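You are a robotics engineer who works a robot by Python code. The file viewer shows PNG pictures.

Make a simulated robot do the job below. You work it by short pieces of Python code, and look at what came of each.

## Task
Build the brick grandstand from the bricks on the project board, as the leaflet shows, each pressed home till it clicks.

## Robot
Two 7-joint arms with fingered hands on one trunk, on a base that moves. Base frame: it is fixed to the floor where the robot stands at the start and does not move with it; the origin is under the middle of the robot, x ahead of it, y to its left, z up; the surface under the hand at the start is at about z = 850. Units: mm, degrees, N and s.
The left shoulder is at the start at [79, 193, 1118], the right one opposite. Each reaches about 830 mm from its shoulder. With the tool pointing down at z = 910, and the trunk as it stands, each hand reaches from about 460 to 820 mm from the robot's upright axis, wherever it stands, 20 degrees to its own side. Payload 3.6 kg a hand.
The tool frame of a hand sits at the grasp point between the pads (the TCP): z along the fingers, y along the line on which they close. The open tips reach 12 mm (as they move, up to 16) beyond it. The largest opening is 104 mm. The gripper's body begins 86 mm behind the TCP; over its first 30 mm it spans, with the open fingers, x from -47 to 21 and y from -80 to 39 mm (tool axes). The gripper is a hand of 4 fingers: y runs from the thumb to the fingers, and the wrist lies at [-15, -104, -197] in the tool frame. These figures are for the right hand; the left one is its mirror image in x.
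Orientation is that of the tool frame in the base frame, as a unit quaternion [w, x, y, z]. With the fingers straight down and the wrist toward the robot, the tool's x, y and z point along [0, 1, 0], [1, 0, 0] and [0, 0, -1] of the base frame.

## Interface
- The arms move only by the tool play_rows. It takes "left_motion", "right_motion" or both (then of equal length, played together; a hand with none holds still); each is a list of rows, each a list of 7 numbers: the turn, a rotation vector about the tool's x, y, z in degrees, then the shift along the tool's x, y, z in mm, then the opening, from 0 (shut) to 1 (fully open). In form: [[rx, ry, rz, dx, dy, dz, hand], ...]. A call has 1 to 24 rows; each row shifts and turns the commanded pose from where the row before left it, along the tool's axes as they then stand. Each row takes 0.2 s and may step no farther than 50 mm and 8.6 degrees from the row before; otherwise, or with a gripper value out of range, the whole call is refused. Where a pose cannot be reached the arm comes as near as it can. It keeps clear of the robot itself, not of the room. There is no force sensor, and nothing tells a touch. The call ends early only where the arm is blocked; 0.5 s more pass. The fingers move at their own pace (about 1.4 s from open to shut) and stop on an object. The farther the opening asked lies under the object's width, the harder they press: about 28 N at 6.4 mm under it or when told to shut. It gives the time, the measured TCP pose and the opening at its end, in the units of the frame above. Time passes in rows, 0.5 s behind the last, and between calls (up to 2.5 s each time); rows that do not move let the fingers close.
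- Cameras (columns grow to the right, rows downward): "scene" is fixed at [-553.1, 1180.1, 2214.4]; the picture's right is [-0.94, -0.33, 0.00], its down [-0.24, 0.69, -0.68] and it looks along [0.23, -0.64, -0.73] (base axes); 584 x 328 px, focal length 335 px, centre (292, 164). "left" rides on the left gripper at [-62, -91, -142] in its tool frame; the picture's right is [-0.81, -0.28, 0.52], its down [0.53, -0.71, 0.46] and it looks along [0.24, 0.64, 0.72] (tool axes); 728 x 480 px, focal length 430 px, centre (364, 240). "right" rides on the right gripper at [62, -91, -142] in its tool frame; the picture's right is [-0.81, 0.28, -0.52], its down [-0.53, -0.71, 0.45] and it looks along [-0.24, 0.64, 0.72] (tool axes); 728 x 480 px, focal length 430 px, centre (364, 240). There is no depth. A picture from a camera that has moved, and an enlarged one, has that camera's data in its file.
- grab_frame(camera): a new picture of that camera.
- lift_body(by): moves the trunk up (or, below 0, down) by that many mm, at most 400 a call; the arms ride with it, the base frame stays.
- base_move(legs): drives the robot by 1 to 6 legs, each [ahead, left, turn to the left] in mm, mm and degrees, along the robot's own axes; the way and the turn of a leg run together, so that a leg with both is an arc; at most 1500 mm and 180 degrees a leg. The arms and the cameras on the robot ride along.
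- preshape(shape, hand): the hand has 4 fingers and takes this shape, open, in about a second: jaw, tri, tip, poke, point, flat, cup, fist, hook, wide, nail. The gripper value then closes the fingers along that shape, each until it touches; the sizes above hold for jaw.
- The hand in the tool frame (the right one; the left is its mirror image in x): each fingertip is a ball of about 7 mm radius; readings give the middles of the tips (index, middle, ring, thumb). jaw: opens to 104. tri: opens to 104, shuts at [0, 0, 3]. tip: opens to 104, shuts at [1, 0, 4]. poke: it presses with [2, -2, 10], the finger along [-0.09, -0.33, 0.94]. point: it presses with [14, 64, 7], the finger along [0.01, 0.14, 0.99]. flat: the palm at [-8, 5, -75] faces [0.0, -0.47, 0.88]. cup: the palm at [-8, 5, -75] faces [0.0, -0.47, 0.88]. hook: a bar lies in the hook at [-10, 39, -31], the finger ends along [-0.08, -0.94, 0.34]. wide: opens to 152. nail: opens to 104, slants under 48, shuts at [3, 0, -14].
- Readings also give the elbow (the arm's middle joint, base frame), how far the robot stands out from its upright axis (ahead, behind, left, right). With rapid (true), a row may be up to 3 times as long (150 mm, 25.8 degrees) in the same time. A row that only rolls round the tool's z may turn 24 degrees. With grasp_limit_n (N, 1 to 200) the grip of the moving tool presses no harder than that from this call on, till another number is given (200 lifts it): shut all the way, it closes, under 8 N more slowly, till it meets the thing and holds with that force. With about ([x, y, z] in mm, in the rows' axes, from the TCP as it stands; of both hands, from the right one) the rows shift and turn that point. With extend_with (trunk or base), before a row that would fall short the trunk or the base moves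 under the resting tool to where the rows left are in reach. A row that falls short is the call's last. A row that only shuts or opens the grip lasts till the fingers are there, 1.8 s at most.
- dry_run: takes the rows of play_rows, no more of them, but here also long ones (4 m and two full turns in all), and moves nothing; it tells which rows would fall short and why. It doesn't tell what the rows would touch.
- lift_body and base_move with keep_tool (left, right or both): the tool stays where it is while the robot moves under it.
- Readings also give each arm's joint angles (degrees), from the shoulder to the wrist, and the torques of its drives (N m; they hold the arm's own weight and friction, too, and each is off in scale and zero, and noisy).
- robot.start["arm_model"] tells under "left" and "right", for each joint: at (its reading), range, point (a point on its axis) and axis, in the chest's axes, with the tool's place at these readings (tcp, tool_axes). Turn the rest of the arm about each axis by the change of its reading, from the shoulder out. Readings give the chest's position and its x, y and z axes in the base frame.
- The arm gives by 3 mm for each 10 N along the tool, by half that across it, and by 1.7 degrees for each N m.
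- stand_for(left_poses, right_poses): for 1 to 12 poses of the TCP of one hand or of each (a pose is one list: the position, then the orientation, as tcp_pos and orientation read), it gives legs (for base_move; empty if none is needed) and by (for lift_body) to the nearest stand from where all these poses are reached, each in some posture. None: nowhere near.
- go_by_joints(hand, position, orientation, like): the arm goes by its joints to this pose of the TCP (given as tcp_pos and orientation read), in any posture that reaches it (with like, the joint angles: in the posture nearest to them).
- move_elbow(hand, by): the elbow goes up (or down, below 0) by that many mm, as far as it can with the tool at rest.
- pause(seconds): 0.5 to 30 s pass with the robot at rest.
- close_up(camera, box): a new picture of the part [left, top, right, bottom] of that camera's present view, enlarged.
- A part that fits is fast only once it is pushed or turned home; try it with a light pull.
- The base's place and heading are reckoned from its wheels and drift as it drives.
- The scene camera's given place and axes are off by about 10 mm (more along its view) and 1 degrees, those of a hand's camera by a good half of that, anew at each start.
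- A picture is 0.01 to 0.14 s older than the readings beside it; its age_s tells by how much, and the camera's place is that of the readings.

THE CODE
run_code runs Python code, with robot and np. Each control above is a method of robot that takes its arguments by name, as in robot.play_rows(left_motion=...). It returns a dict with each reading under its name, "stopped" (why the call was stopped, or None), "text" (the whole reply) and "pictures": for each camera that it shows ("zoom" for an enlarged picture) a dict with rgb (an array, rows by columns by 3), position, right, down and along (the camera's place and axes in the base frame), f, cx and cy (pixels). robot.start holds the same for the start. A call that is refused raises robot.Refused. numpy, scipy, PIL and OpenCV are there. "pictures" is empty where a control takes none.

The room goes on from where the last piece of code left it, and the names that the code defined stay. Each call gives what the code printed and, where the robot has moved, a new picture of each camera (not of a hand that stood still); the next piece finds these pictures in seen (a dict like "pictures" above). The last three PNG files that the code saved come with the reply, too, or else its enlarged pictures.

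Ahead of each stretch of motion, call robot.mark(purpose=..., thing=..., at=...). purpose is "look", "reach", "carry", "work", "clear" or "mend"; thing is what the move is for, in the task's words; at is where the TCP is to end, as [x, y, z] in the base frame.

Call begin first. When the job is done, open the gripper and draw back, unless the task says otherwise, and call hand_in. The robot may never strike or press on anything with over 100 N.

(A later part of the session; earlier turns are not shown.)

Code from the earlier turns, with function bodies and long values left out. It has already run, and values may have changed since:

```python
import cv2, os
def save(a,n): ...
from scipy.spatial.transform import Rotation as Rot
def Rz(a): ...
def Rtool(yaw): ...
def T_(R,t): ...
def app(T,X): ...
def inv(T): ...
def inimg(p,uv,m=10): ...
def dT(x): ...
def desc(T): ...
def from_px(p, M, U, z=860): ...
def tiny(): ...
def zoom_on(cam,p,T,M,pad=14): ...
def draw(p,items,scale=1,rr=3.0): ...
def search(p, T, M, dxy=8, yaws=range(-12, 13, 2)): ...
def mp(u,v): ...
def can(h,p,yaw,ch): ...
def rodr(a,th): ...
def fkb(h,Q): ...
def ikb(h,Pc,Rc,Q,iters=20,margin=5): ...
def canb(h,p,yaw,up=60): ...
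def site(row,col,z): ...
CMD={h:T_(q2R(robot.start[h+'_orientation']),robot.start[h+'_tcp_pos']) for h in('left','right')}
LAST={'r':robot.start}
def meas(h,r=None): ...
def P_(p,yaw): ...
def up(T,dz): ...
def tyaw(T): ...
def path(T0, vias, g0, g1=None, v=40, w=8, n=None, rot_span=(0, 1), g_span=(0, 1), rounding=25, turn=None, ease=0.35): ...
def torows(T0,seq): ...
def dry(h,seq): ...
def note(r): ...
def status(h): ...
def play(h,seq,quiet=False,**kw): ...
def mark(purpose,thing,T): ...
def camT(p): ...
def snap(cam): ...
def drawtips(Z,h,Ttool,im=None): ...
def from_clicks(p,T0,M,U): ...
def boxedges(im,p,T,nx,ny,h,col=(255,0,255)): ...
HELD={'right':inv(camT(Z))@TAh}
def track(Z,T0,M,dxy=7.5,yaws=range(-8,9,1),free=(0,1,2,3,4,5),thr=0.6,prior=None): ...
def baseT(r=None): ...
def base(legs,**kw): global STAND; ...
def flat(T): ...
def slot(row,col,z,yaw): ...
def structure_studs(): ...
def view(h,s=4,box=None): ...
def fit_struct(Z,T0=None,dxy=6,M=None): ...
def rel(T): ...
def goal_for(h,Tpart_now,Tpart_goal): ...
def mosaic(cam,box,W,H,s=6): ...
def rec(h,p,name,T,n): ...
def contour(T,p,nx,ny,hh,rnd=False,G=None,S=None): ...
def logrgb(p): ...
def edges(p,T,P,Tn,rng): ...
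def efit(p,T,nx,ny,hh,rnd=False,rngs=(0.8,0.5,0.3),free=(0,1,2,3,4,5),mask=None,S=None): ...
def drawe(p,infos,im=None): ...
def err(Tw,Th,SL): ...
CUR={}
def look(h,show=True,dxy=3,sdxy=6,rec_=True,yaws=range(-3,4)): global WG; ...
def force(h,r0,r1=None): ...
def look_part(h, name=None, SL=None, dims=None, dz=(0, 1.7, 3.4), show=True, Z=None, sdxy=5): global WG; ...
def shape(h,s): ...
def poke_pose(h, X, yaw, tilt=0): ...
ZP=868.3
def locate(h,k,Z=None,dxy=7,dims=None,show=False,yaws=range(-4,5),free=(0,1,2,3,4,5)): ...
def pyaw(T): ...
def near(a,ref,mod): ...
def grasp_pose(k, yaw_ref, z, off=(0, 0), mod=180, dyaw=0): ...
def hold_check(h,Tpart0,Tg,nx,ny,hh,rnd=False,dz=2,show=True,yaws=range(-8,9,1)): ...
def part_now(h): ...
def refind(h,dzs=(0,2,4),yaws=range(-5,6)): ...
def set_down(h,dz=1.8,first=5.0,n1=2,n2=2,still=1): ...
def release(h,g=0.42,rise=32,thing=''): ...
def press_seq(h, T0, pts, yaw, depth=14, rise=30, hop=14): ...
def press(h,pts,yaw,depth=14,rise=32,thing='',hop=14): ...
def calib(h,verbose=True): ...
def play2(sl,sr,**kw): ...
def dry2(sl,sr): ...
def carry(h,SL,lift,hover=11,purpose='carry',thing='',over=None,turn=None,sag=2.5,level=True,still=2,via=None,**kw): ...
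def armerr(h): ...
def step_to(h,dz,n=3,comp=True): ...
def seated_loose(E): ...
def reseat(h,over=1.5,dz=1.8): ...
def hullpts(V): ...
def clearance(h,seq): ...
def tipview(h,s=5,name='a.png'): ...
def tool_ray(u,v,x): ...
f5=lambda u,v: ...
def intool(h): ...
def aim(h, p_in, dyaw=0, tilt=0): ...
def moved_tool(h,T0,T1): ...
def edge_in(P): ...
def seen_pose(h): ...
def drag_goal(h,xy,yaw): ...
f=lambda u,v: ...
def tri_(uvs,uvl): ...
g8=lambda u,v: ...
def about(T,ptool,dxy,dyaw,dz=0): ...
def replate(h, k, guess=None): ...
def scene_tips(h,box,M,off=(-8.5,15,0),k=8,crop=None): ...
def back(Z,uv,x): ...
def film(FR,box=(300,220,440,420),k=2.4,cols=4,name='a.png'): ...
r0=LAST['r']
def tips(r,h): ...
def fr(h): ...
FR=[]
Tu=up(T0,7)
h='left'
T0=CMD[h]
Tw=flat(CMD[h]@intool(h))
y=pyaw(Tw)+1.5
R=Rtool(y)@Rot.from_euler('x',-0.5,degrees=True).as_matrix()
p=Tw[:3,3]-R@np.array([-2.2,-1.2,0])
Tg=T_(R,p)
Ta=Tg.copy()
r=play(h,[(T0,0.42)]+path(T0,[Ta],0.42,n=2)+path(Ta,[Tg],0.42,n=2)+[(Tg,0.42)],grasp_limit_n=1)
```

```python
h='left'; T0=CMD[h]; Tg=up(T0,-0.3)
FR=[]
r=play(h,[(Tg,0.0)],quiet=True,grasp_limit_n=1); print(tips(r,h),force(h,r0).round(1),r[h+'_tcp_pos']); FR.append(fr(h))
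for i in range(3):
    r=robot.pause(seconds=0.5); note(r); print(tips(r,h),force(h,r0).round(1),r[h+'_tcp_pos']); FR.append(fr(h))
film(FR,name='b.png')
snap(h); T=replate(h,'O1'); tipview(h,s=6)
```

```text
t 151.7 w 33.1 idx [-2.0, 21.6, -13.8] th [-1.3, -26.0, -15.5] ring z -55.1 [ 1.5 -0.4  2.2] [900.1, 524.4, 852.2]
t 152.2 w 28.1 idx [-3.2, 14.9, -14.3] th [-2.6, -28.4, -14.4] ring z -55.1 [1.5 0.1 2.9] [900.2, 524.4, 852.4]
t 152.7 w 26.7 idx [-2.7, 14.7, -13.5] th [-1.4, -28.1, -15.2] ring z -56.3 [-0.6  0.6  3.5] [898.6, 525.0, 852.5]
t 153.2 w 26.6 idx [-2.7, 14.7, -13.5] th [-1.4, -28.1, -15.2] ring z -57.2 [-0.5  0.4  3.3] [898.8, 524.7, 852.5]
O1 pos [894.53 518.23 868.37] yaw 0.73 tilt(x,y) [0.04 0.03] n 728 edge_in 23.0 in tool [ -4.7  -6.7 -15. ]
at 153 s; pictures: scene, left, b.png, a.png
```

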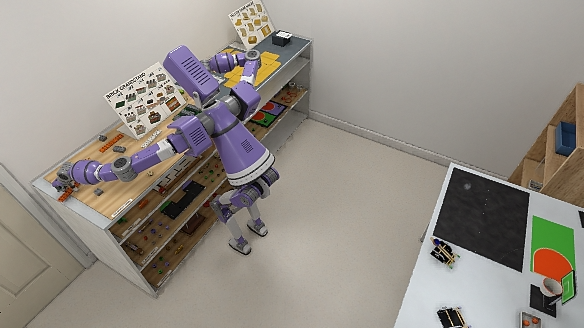

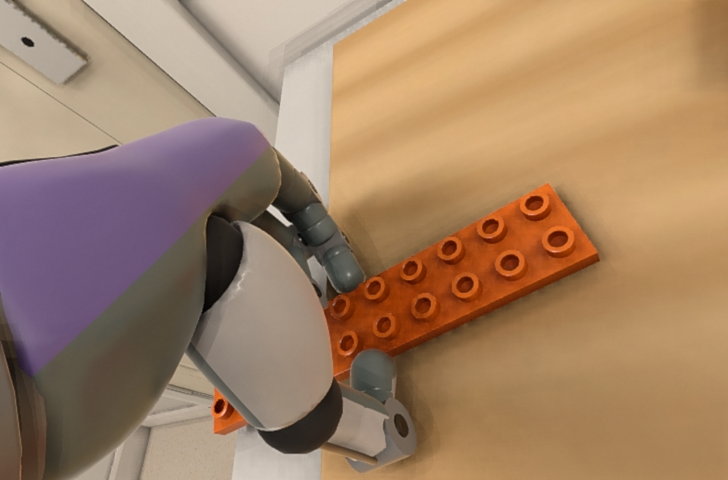

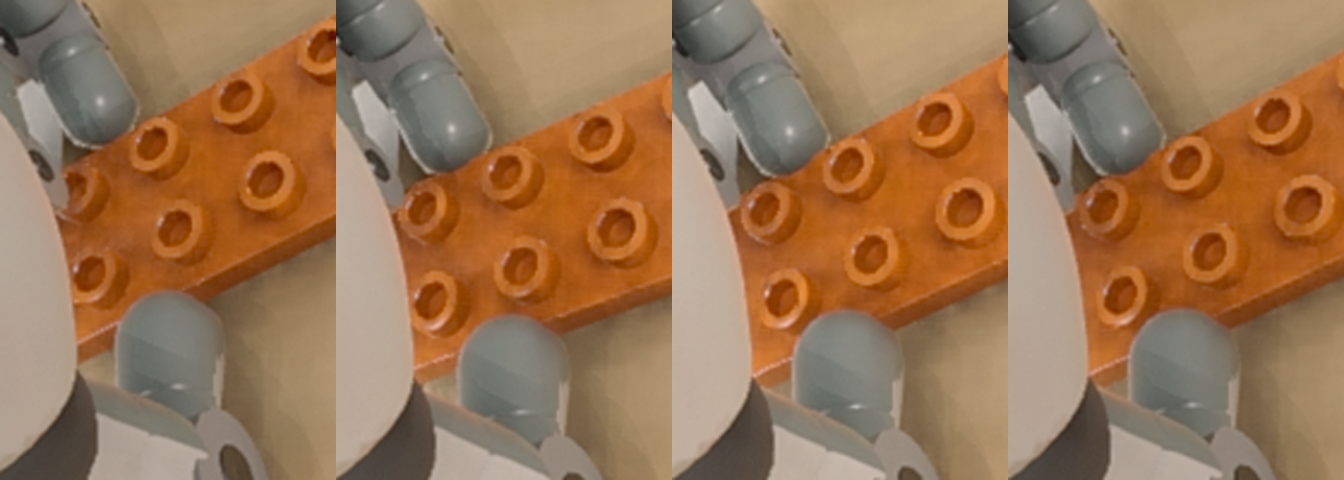

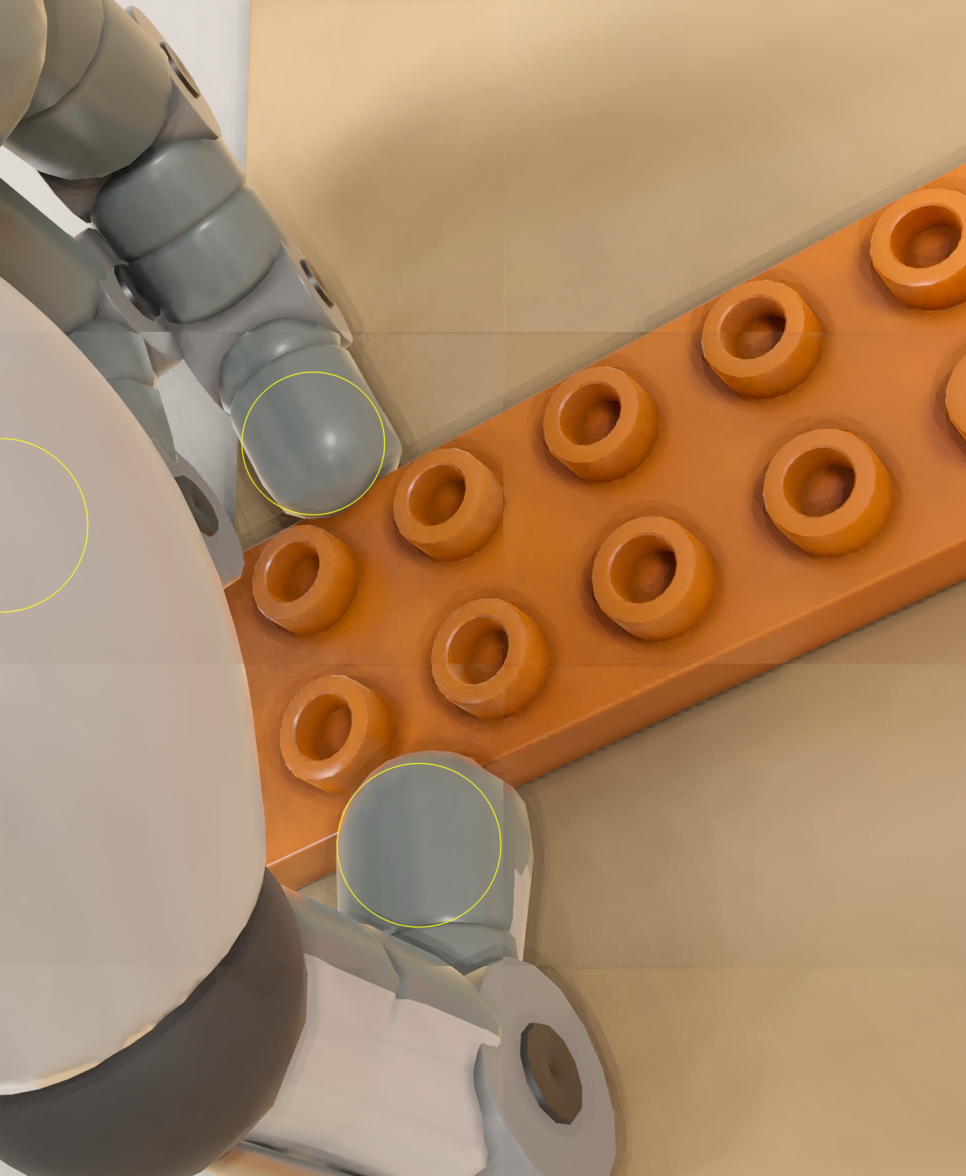

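```python
h='left'; T0=CMD[h]; mark('carry','orange 2x10 plate',up(T0,30))
r=play(h,[(up(T0,d),0.0) for d in (1.5,3,4.5,6)],quiet=True); print(tips(r,h),force(h,r0).round(1),r[h+'_tcp_pos'])
snap(h); refind(h,dzs=(0,2,4)); print(desc(seen_pose(h))); tipview(h,s=6)
```

```text
t 154.4 w 25.2 idx [-2.7, 14.7, -13.5] th [-2.2, -27.7, -14.9] ring z -57.2 [ 1.4 -0.4 -1.1] [900.1, 524.2, 856.1]
refind n 725 d [ 0.26 -0.51 -3.77] rot [-0.02 -0.11  1.51] in tool [ -5.2  -6.5 -11.3]
pos [894.75 515.71 869.25] yaw 2.17 tilt(x,y) [0.07 0.01]
at 154 s; pictures: scene, left, a.png
```

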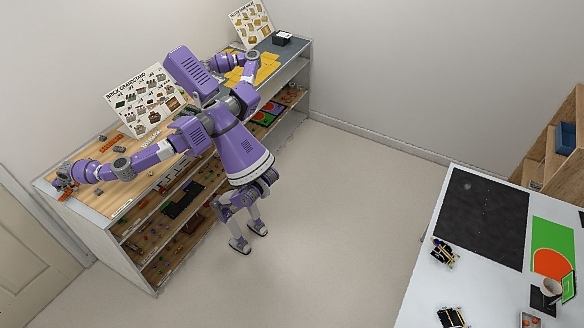

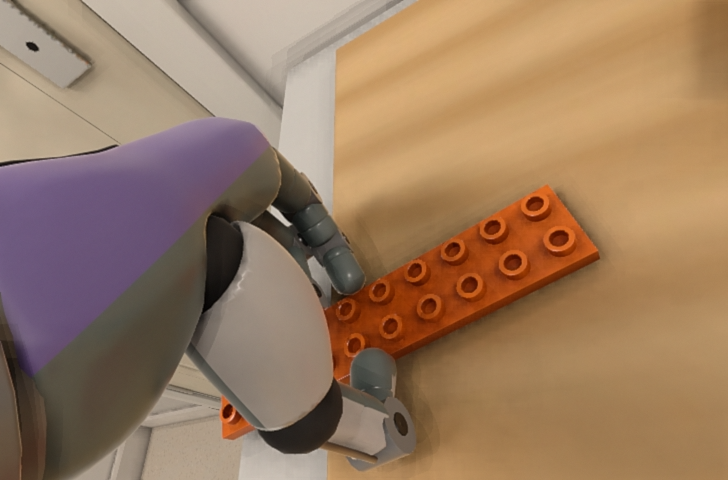

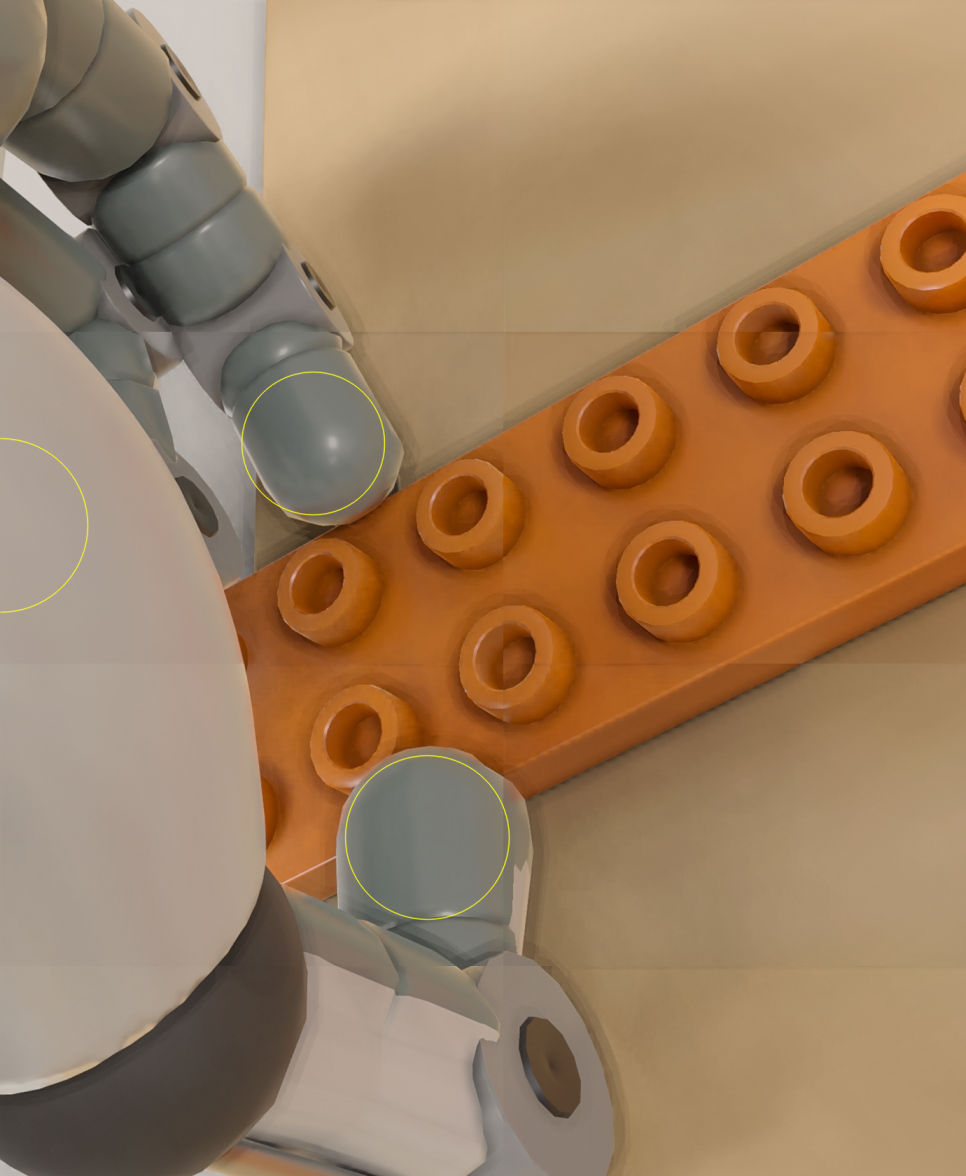

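```python
h='left'; T0=CMD[h]; T1=up(T0,-1.8); mark('mend','orange 2x10 plate',T1)
r=play(h,[(T1,0.0)],quiet=True,grasp_limit_n=1); moved_tool(h,T0,T1); print(tips(r,h),r[h+'_tcp_pos'])
T2=up(T1,0.05)
r=play(h,[(T2,0.0)]*3,quiet=True,grasp_limit_n=2); print(tips(r,h),r[h+'_tcp_pos'])
snap(h); refind(h,dzs=(0,1.5)); print(desc(seen_pose(h))); tipview(h,s=6)
```

```text
t 155.0 w 26.0 idx [-2.7, 14.7, -13.5] th [-2.2, -27.7, -14.9] ring z -57.2 [899.7, 524.6, 855.6]
t 156.2 w 20.2 idx [-3.4, 11.6, -13.9] th [-2.8, -22.9, -15.6] ring z -58.6 [899.5, 524.5, 856.0]
refind n 701 d [-4.74  2.57 -0.75] rot [-0.11 -0.06 -0.24] in tool [ -2.4 -11.1 -12.3]
pos [891.49 520.36 868.22] yaw 1.94 tilt(x,y) [ 0.05 -0.03]
at 156 s; pictures: scene, left, a.png
```

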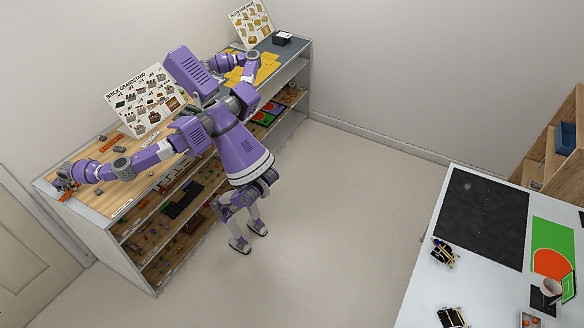

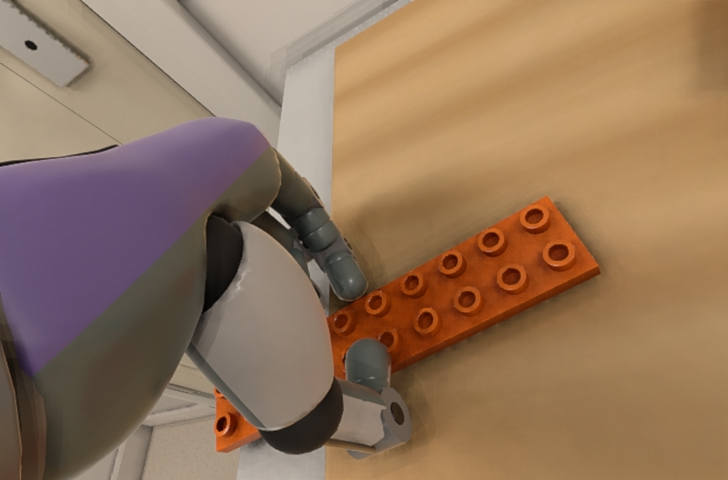

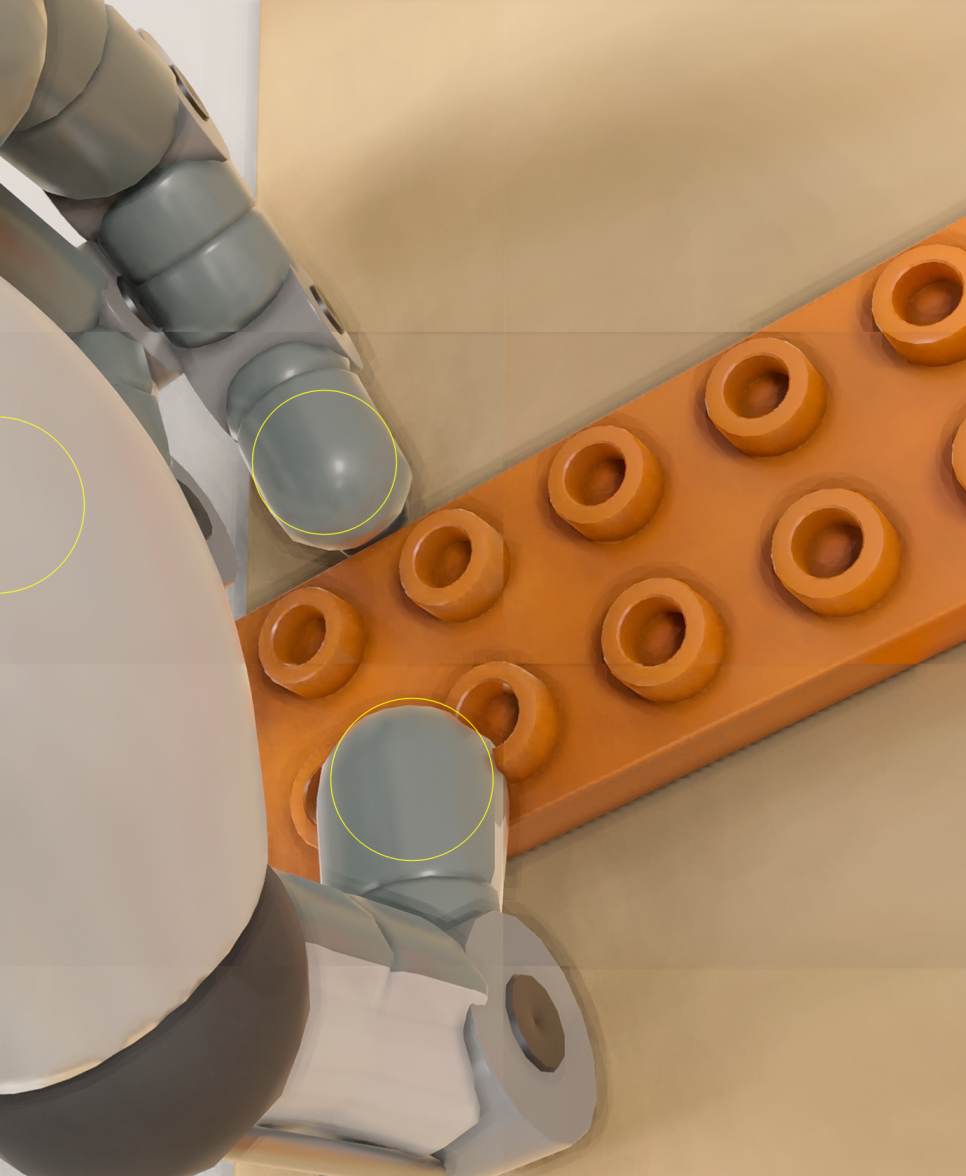

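```python
h='left'; T0=CMD[h]
def nailpose(h,Tw,xy,z,tilt,dyaw=0,yref=None):
    y=near(pyaw(Tw),tyaw(CMD[h]) if yref is None else yref,90 if CUR[h]['ny']==2 else 180)+dyaw
    R=Rtool(y)@Rot.from_euler('x',tilt,degrees=True).as_matrix()
    p=Tw[:3,3]-R@np.array([xy[0],xy[1],-11.]); p[2]=z; return T_(R,p)
Tw=flat(CMD[h]@intool(h)); Tg=nailpose(h,Tw,[-2.4,-4.0],849.4,-6,2); print(Tg[:3,3],tyaw(Tg))
mark('mend','orange 2x10 plate',Tg)
Ta=Tg.copy(); Ta[2,3]=T0[2,3]+3
r=play(h,[(up(T0,1),0.42)]+path(up(T0,1),[Ta],0.42,n=2)+path(Ta,[Tg],0.42,n=2)+[(Tg,0.42)],grasp_limit_n=3); moved_tool(h,T0,Tg)
print(tips(r,h),'F',force(h,r0).round(1))
snap(h); T=replate(h,'O1',T_(Rz(1.9),[891,520,ZP]))
def tipheights(h):
    I=inv(intool(h)); t=LAST['r'][h+'_fingertips']
    print('tips in part frame: idx',app(I,t[0]).round(1),'thumb',app(I,t[3]).round(1))
tipheights(h); tipview(h,s=5)
```

```text
[893.91605737 522.42348868 849.4       ] 3.9734701104251253
t 158.3 left tcp [891.  523.  855.3] yaw 3.7 | meas-cmd [-2.9  0.6  5.9] rot [-0.2  0.3 -0.3] | w 43.7 stopped None
t 158.3 w 43.7 idx [-1.2, 29.8, -13.6] th [-1.5, -28.5, -15.0] ring z -54.3 F [-0.3 -2.   3.7]
O1 pos [894.1  522.49 868.58] yaw 1.09 tilt(x,y) [ 0.07 -0.11] n 661 edge_in 18.9 in tool [  0.6   1.5 -12.7]
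tips in part frame: idx [28.1 -0.5  3.7] thumb [-30.   -3.5  -0.7]
at 158 s; pictures: scene, left, a.png
```

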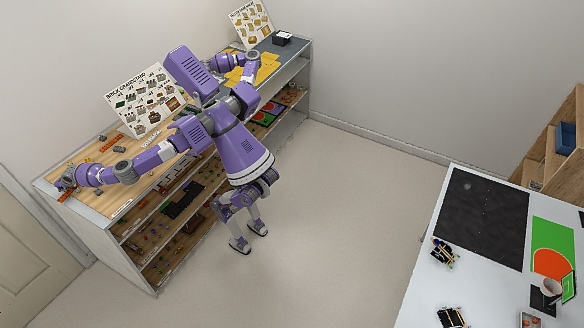

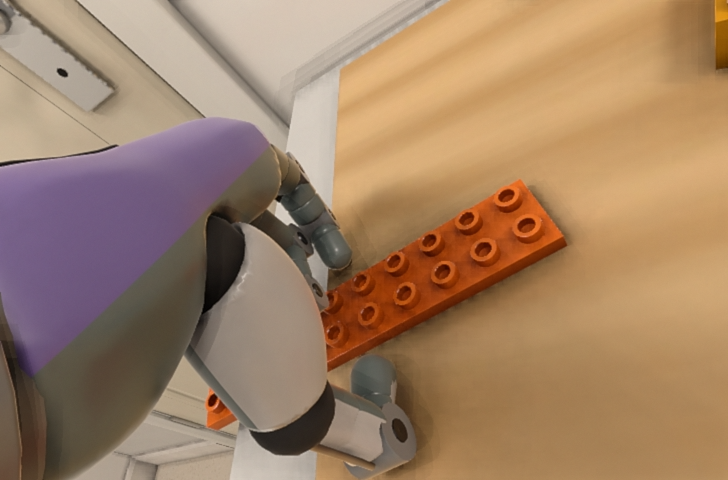

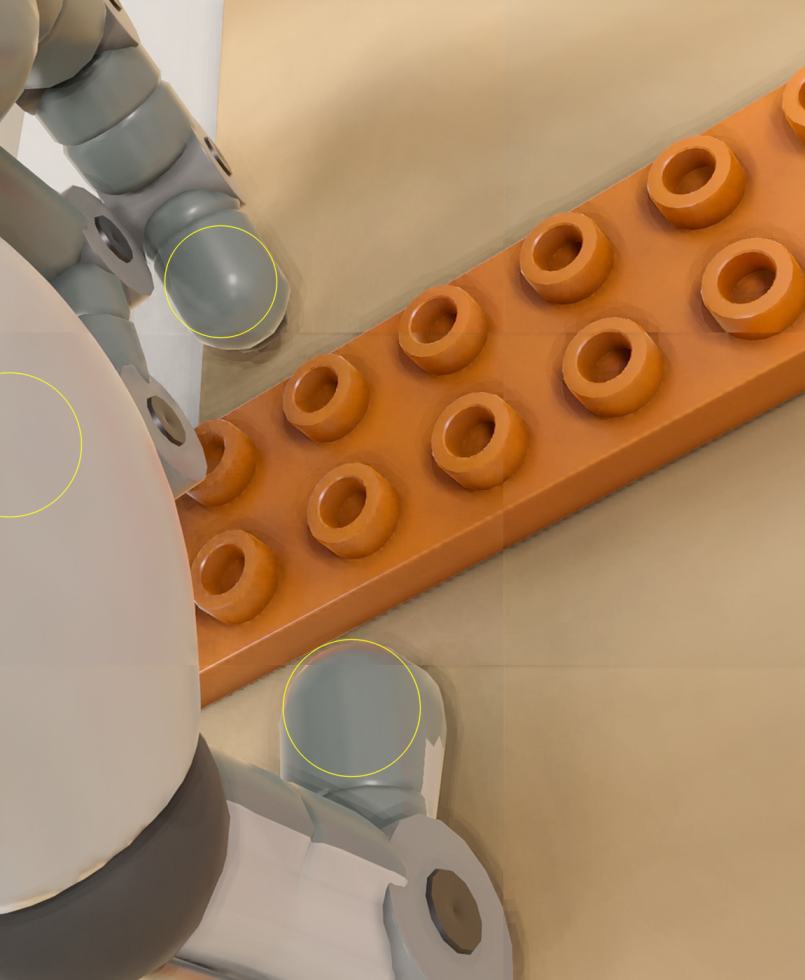

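```python
h='left'
def tp(p,y,tilt): return T_(Rtool(y)@Rot.from_euler('x',tilt,degrees=True).as_matrix(),p)
for p in ([894,531,853],[860,538,853],[820,546,853]):
  for y in (-30,-45,-60,-80):
    seq=path(CMD[h],[tp(p,y,-11)],0.42,n=12)
    print(p,y,dry(h,seq)['text'][:260].replace('\n',' '))
print(LAST['r']['text'])
```

```text
[894, 531, 853] -30 every row is in reach left fingertips at the last pose, as now bent (base frame): [[916.0, 518.0, 874.0], [887.0, 546.0, 901.0], [892.0, 562.0, 907.0], [867.0, 547.0, 864.0]]
[894, 531, 853] -45 left hand would fall short: row 8, 9, 10, 11, 12 (row 8: the arm is stretched; short by 2.0 mm and 4.0 degrees; no clear posture reaches the last pose from here; it does with the base 71.0 mm ahead and 71.0 to the left; it does with the tool turned by [21.0, -
[894, 531, 853] -60 left hand would fall short: row 6, 7, 8, 9, 10, 11, 12 (row 6: the arm is stretched; short by 1.0 mm and 5.0 degrees; no clear posture reaches the last pose from here; it does with the base 141.0 mm ahead and 141.0 to the left; with extend_with the robot looks
[894, 531, 853] -80 left hand would fall short: row 5, 6, 7, 8, 9, 10, 11, 12 (row 5: the arm is stretched; short by 1.0 mm and 7.0 degrees; no clear posture reaches the last pose from here; it does with the base 141.0 mm ahead and 141.0 to the left; with extend_with the robot lo
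[860, 538, 853] -30 every row is in reach left fingertips at the last pose, as now bent (base frame): [[882.0, 525.0, 874.0], [854.0, 554.0, 901.0], [858.0, 570.0, 907.0], [833.0, 554.0, 864.0]]
[860, 538, 853] -45 left hand would fall short: row 10, 11, 12 (row 10: the arm is stretched; short by 2.0 mm and 4.0 degrees; no clear posture reaches the last pose from here; it does with the base 71.0 mm ahead and 71.0 to the left; it does with the tool turned by [30.0, 0.0, 4
[860, 538, 853] -60 left hand would fall short: row 7, 8, 9, 10, 11, 12 (row 7: the arm is stretched; short by 4.0 mm and 5.0 degrees; no clear posture reaches the last pose from here; it does with the base 71.0 mm ahead and 71.0 to the left and the trunk moved by -150.0; with ex
[860, 538, 853] -80 left hand would fall short: row 5, 6, 7, 8, 9, 10, 11, 12 (row 5: the arm is stretched; short by 2.0 mm and 4.0 degrees; no clear posture reaches the last pose from here; it does with the base 141.0 mm ahead and 141.0 to the left; with extend_with the robot lo
[820, 546, 853] -30 every row is in reach left fingertips at the last pose, as now bent (base frame): [[842.0, 533.0, 874.0], [813.0, 562.0, 901.0], [818.0, 578.0, 907.0], [793.0, 562.0, 864.0]]
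[820, 546, 853] -45 left hand would fall short: row 12 (row 12: the arm is stretched; short by 3.0 mm and 4.0 degrees; the last pose is in reach with the trunk moved by -100.0 mm; with extend_with the robot looks for a place from which the rows are in reach) left fingertips at th
[820, 546, 853] -60 left hand would fall short: row 8, 9, 10, 11, 12 (row 8: the arm is stretched; short by 4.0 mm and 3.0 degrees; no clear posture reaches the last pose from here; it does with the base 71.0 mm ahead and 71.0 to the left; it does with the tool turned by [29.0, -
[820, 546, 853] -80 left hand would fall short: row 6, 7, 8, 9, 10, 11, 12 (row 6: the arm is stretched; short by 5.0 mm and 5.0 degrees; no clear posture reaches the last pose from here; it does with the base 141.0 mm ahead and 141.0 to the left; with extend_with the robot looks
time: 158.3
left_tcp_pos: [891.0, 523.0, 855.3]
left_orientation: [0.035, 0.683, 0.729, 0.035]
left_grip_width: 43.7
left_shape: nail
left_fingertips: [[-1.2, 29.8, -13.6], [9.2, -4.2, -47.4], [25.1, -7.1, -54.3], [-1.5, -28.5, -15.0]]
left_joint angles: [88.9, 80.6, -65.6, 57.6, 93.0, -38.1, -4.2]
left_joint torques: [6.29, 7.23, 3.73, -0.28, 0.01, 0.43, -0.1]
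left_elbow: [490.1, 467.6, 1085.4]
right_tcp_pos: [588.4, -411.0, 960.4]
right_orientation: [-0.001, 0.954, 0.3, -0.002]
right_grip_width: 0.0
right_shape: poke
right_fingertips: [[2.1, 0.8, 2.7], [-9.1, -4.2, -47.9], [-25.1, -6.6, -55.6], [5.2, -2.8, -40.6]]
right_joint angles: [148.2, 65.8, -113.9, 119.6, -117.4, 85.5, -88.6]
right_joint torques: [10.7, -5.58, 5.33, -2.32, -0.85, -0.03, -0.17]
right_elbow: [265.4, -464.2, 1176.9]
left joints allow a turn about the tool's z of: [30.0, -100.0]
trunk travel left (down, up): [-351.0, 185.0]
robot x, y, heading: [198.4, 44.4, -17.9]
stands out: [580.0, 274.0, 720.0, 539.0]
chest position: [252.7, 24.2, 1129.0]
chest axes: [[0.8116, -0.2602, -0.523], [0.3056, 0.9522, 0.0006], [0.4979, -0.1603, 0.8523]]
at 158 s; pictures: scene
```

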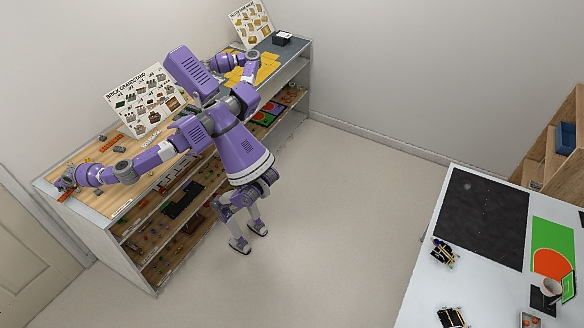

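```python
h='left'; T0=CMD[h]
# where the plate lies in commanded coordinates (arm offset when free is about (0.5,1.5,1.5))
Tw=flat(seen_pose(h)); Tw[:3,3]-=[0.3,1.3,0]
Tg=nailpose(h,Tw,[-2.4,-2.5],845.0,-1,2); print(Tg[:3,3],tyaw(Tg))
mark('mend','orange 2x10 plate',Tg)
Tu=up(T0,6.5); Ta=Tg.copy(); Ta[2,3]=853.5
r=play(h,[(Tu,0.42)]+path(Tu,[Ta],0.42,n=2)+[(Ta,0.42)],quiet=True); r0=r
r=play(h,path(Ta,[Tg],0.42,n=2),grasp_limit_n=7)
print(tips(r,h),'F',force(h,r0).round(1))
snap(h); T=replate(h,'O1',T_(Rz(1.1),[894,522,ZP])); tipheights(h); tiny()
```

```text
[896.3551243  523.73087841 845.        ] 3.0879388473865688
t 160.0 left tcp [896.3 525.1 852.8] yaw 3.3 | meas-cmd [-0.1  1.4  7.8] rot [ 0.1 -0.2  0.2] | w 44.0 stopped None
t 160.0 w 44.0 idx [-1.2, 29.8, -13.6] th [-1.7, -29.1, -15.2] ring z -54.3 F [-3.2 -0.3  9.1]
O1 pos [893.86 524.32 868.37] yaw 1.11 tilt(x,y) [ 0.07 -0.01] n 733 edge_in 17.2 in tool [ -1.3  -2.9 -15.3]
tips in part frame: idx [32.7  1.3 -1. ] thumb [-26.1  -1.4  -0.7]
at 160 s; pictures: scene, left, _.png
```

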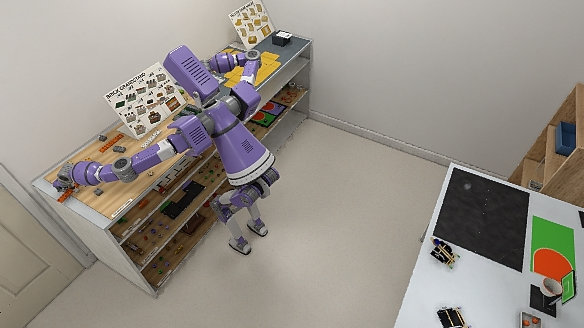

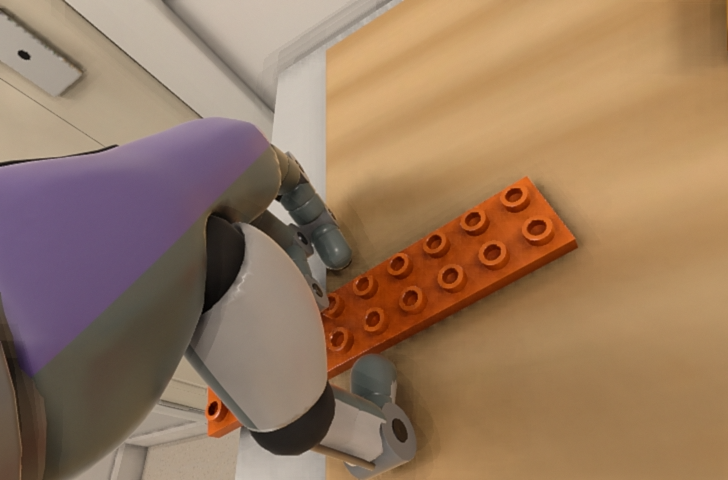

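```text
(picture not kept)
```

```python
h='left'; T0=CMD[h]; Tg=up(T0,-2)
FR=[]
r=play(h,[(Tg,0.0)],quiet=True,grasp_limit_n=10); print(tips(r,h),force(h,r0).round(1),r[h+'_tcp_pos']); FR.append(fr(h))
for i in range(2):
    r=robot.pause(seconds=0.5); note(r); print(tips(r,h),force(h,r0).round(1),r[h+'_tcp_pos']); FR.append(fr(h))
film(FR,name='b.png',cols=3)
snap(h); T=replate(h,'O1'); tipheights(h); tipview(h,s=6)
```

```text
t 160.7 w 34.9 idx [-1.8, 22.0, -14.9] th [-0.7, -25.0, -15.9] ring z -54.3 [-0.2  0.2  9.2] [896.9, 525.7, 851.5]
t 161.2 w 29.3 idx [-2.9, 16.4, -13.0] th [-1.0, -27.1, -15.2] ring z -54.3 [-1.3  1.2 11.4] [895.8, 526.9, 852.7]
t 161.7 w 22.0 idx [-4.1, 9.2, -13.2] th [-1.1, -28.5, -14.8] ring z -54.3 [-1.7  2.3 11.9] [896.5, 527.7, 851.0]
O1 pos [889.21 543.02 868.62] yaw 12.13 tilt(x,y) [-1.09 -0.68] n 70 edge_in -0.2 in tool [ 18.   -6.9 -15.5]
tips in part frame: idx [ 12.6 -24.3  -2. ] thumb [-24.2 -15.6  -0.5]
at 162 s; pictures: scene, left, b.png, a.png
```

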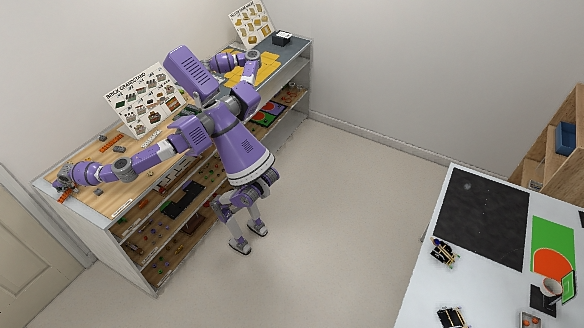

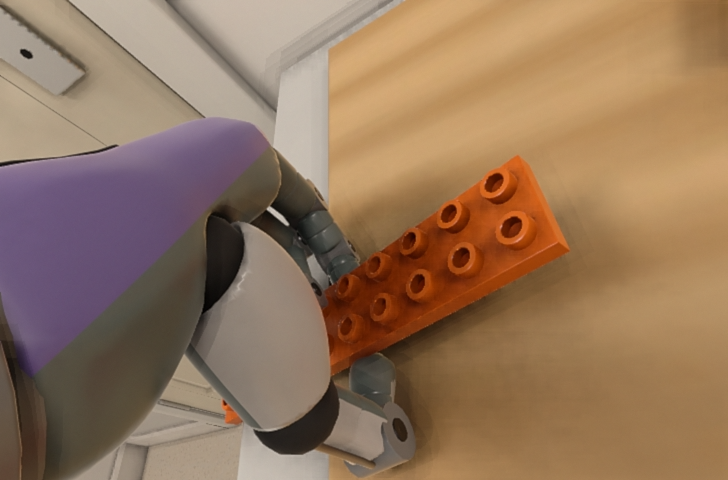

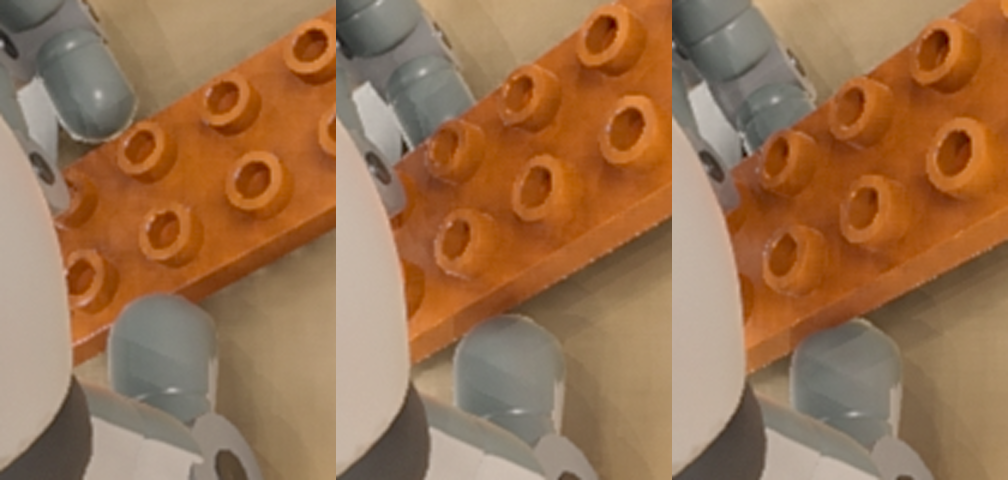

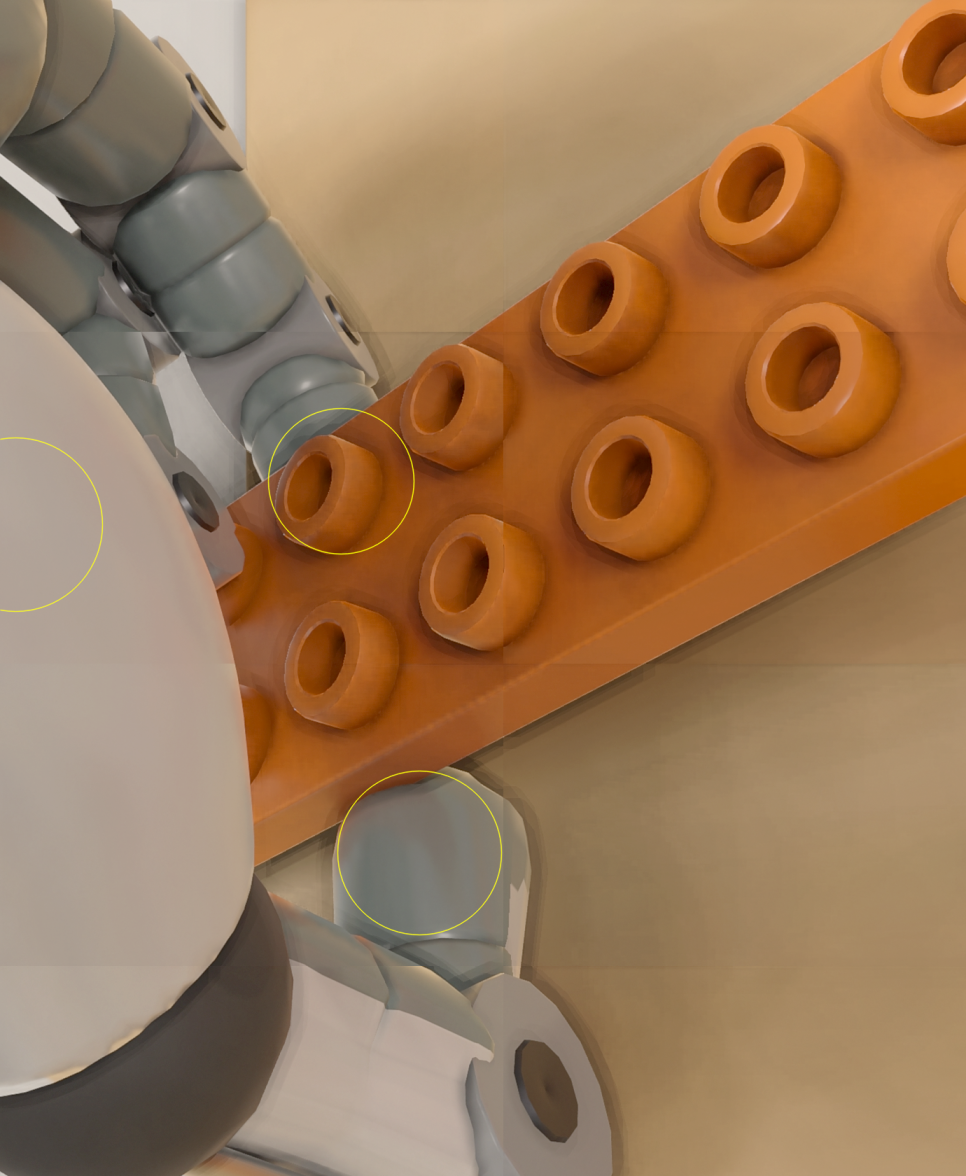

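```python
h='left'
Z=view(h,3,[150,100,650,480]); save(np.clip(255*(Z['rgb']/255.)**0.75,0,255).astype(np.uint8),'a.png')
```

```text
at 162 s; pictures: a.png
```

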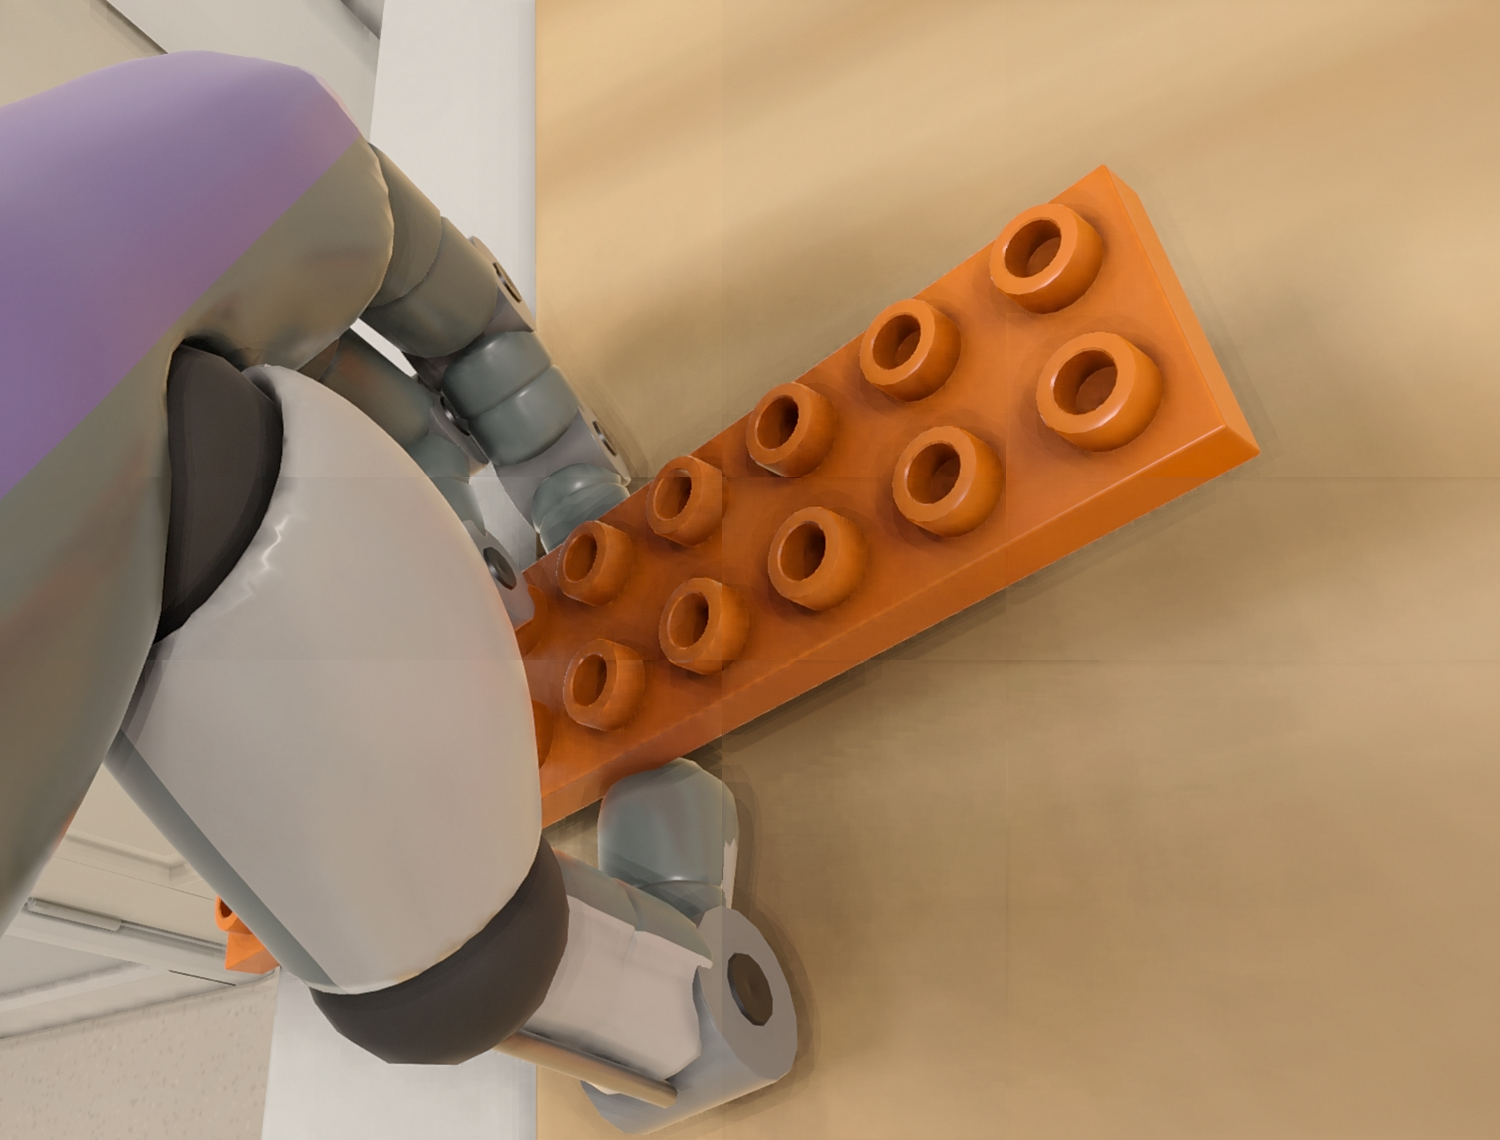

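```python
Mc=[[8,-72,0],[8,-56,0],[8,-40,0],[8,-24,0],[8,-8,0],[-8,-72,0],[-8,-56,0],[-8,-40,0],[-8,-24,0],[-8,-8,0]]
Uc=[[1033,249],[897,343],[778,424],[673,495],[581,557],[1086,380],[933,476],[801,556],[687,624],[589,683]]
T=from_clicks(Z,T_(Rz(5),[893,524,878]),Mc,Uc); T,e=efit(Z,T,2,10,6.4,rngs=(1.0,0.6,0.3)); HELD[h]=inv(camT(Z))@T
print(desc(T),e['n'],intool(h)[:3,3].round(1)); tipheights(h)
for c in ([15.7,79.7,-10.4],[-15.7,79.7,-10.4],[15.7,-79.7,-10.4],[-15.7,-79.7,-10.4],[15.7,50,-10.4],[-15.7,50,-10.4],[15.7,0,-10.4],[-15.7,0,-10.4]):
    X=app(T,c); print(c,X.round(1),round(edge_in(X),1))
save(cv2.resize(drawe(Z,[e]),None,fx=0.7,fy=0.7,interpolation=cv2.INTER_AREA),'a.png')
```

```text
pos [889.37 526.53 879.48] yaw -8.22 tilt(x,y) [ 3.23 14.9 ] 593 [  1.5  -7.5 -26.3]
tips in part frame: idx [ 18.    1.3 -12.5] thumb [-19.6  -3.2 -13.7]
[15.7, 79.7, -10.4] [914.9 597.7 848. ] -58.9
[-15.7, 79.7, -10.4] [883.8 602.2 848.6] -57.2
[15.7, -79.7, -10.4] [893.7 445.5 890.3] 94.5
[-15.7, -79.7, -10.4] [862.7 450.  890.9] 96.2
[15.7, 50, -10.4] [911.  569.3 855.9] -30.3
[-15.7, 50, -10.4] [879.9 573.8 856.5] -28.6
[15.7, 0, -10.4] [904.3 521.6 869.1] 17.8
[-15.7, 0, -10.4] [873.2 526.1 869.8] 19.5
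at 162 s; pictures: a.png
```

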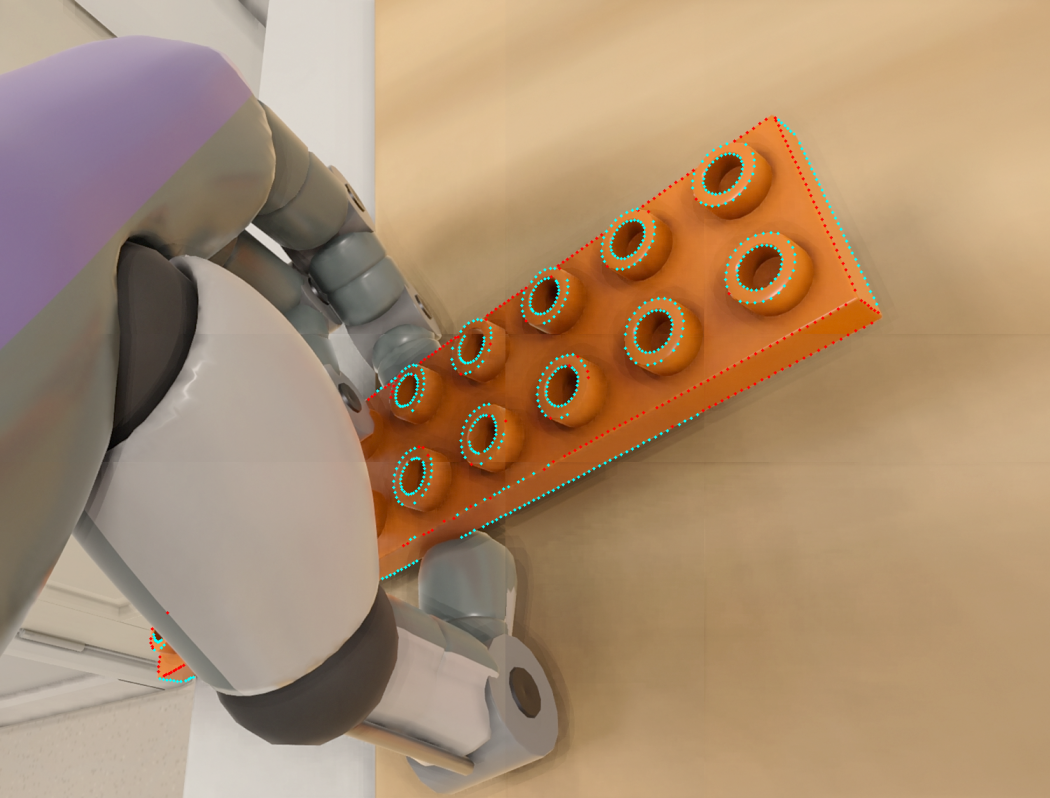

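```python
h='left'; T0=CMD[h]; g=0.20
def sh(T,d): T=T.copy(); T[:3,3]+=d; return T
inn=-np.array([np.sin(np.radians(11.3)),np.cos(np.radians(11.3)),0])
mark('carry','orange 2x10 plate',sh(T0,[0,0,14]))
I0=intool(h).copy()
r=play(h,[(sh(T0,[0,0,4]),g),(sh(T0,[0,0,8]),g),(sh(T0,inn*2+[0,0,11.5]),g),(sh(T0,inn*5+[0,0,15]),g)],grasp_limit_n=4); print(tips(r,h))
Z=view(h,3,[150,100,650,480]); T0_=camT(Z)@HELD[h]
T,e=efit(Z,T0_,2,10,6.4,rngs=(2,1.5,1.0,0.6,0.3)); print(desc(T),e['n'])
save(cv2.resize(drawe(Z,[e]),None,fx=0.7,fy=0.7,interpolation=cv2.INTER_AREA),'a.png')
```

```text
t 163.0 left tcp [896.  520.  859.8] yaw 3.2 | meas-cmd [0.6 1.2 1.8] rot [-0.   0.   0.1] | w 22.5 stopped None
t 163.0 w 22.5 idx [-3.1, 17.6, -13.5] th [-2.7, -19.0, -13.9] ring z -55.2
pos [890.46 521.68 883.73] yaw -5.07 tilt(x,y) [-5.73 18.38] 36
at 164 s; pictures: scene, left, a.png
```

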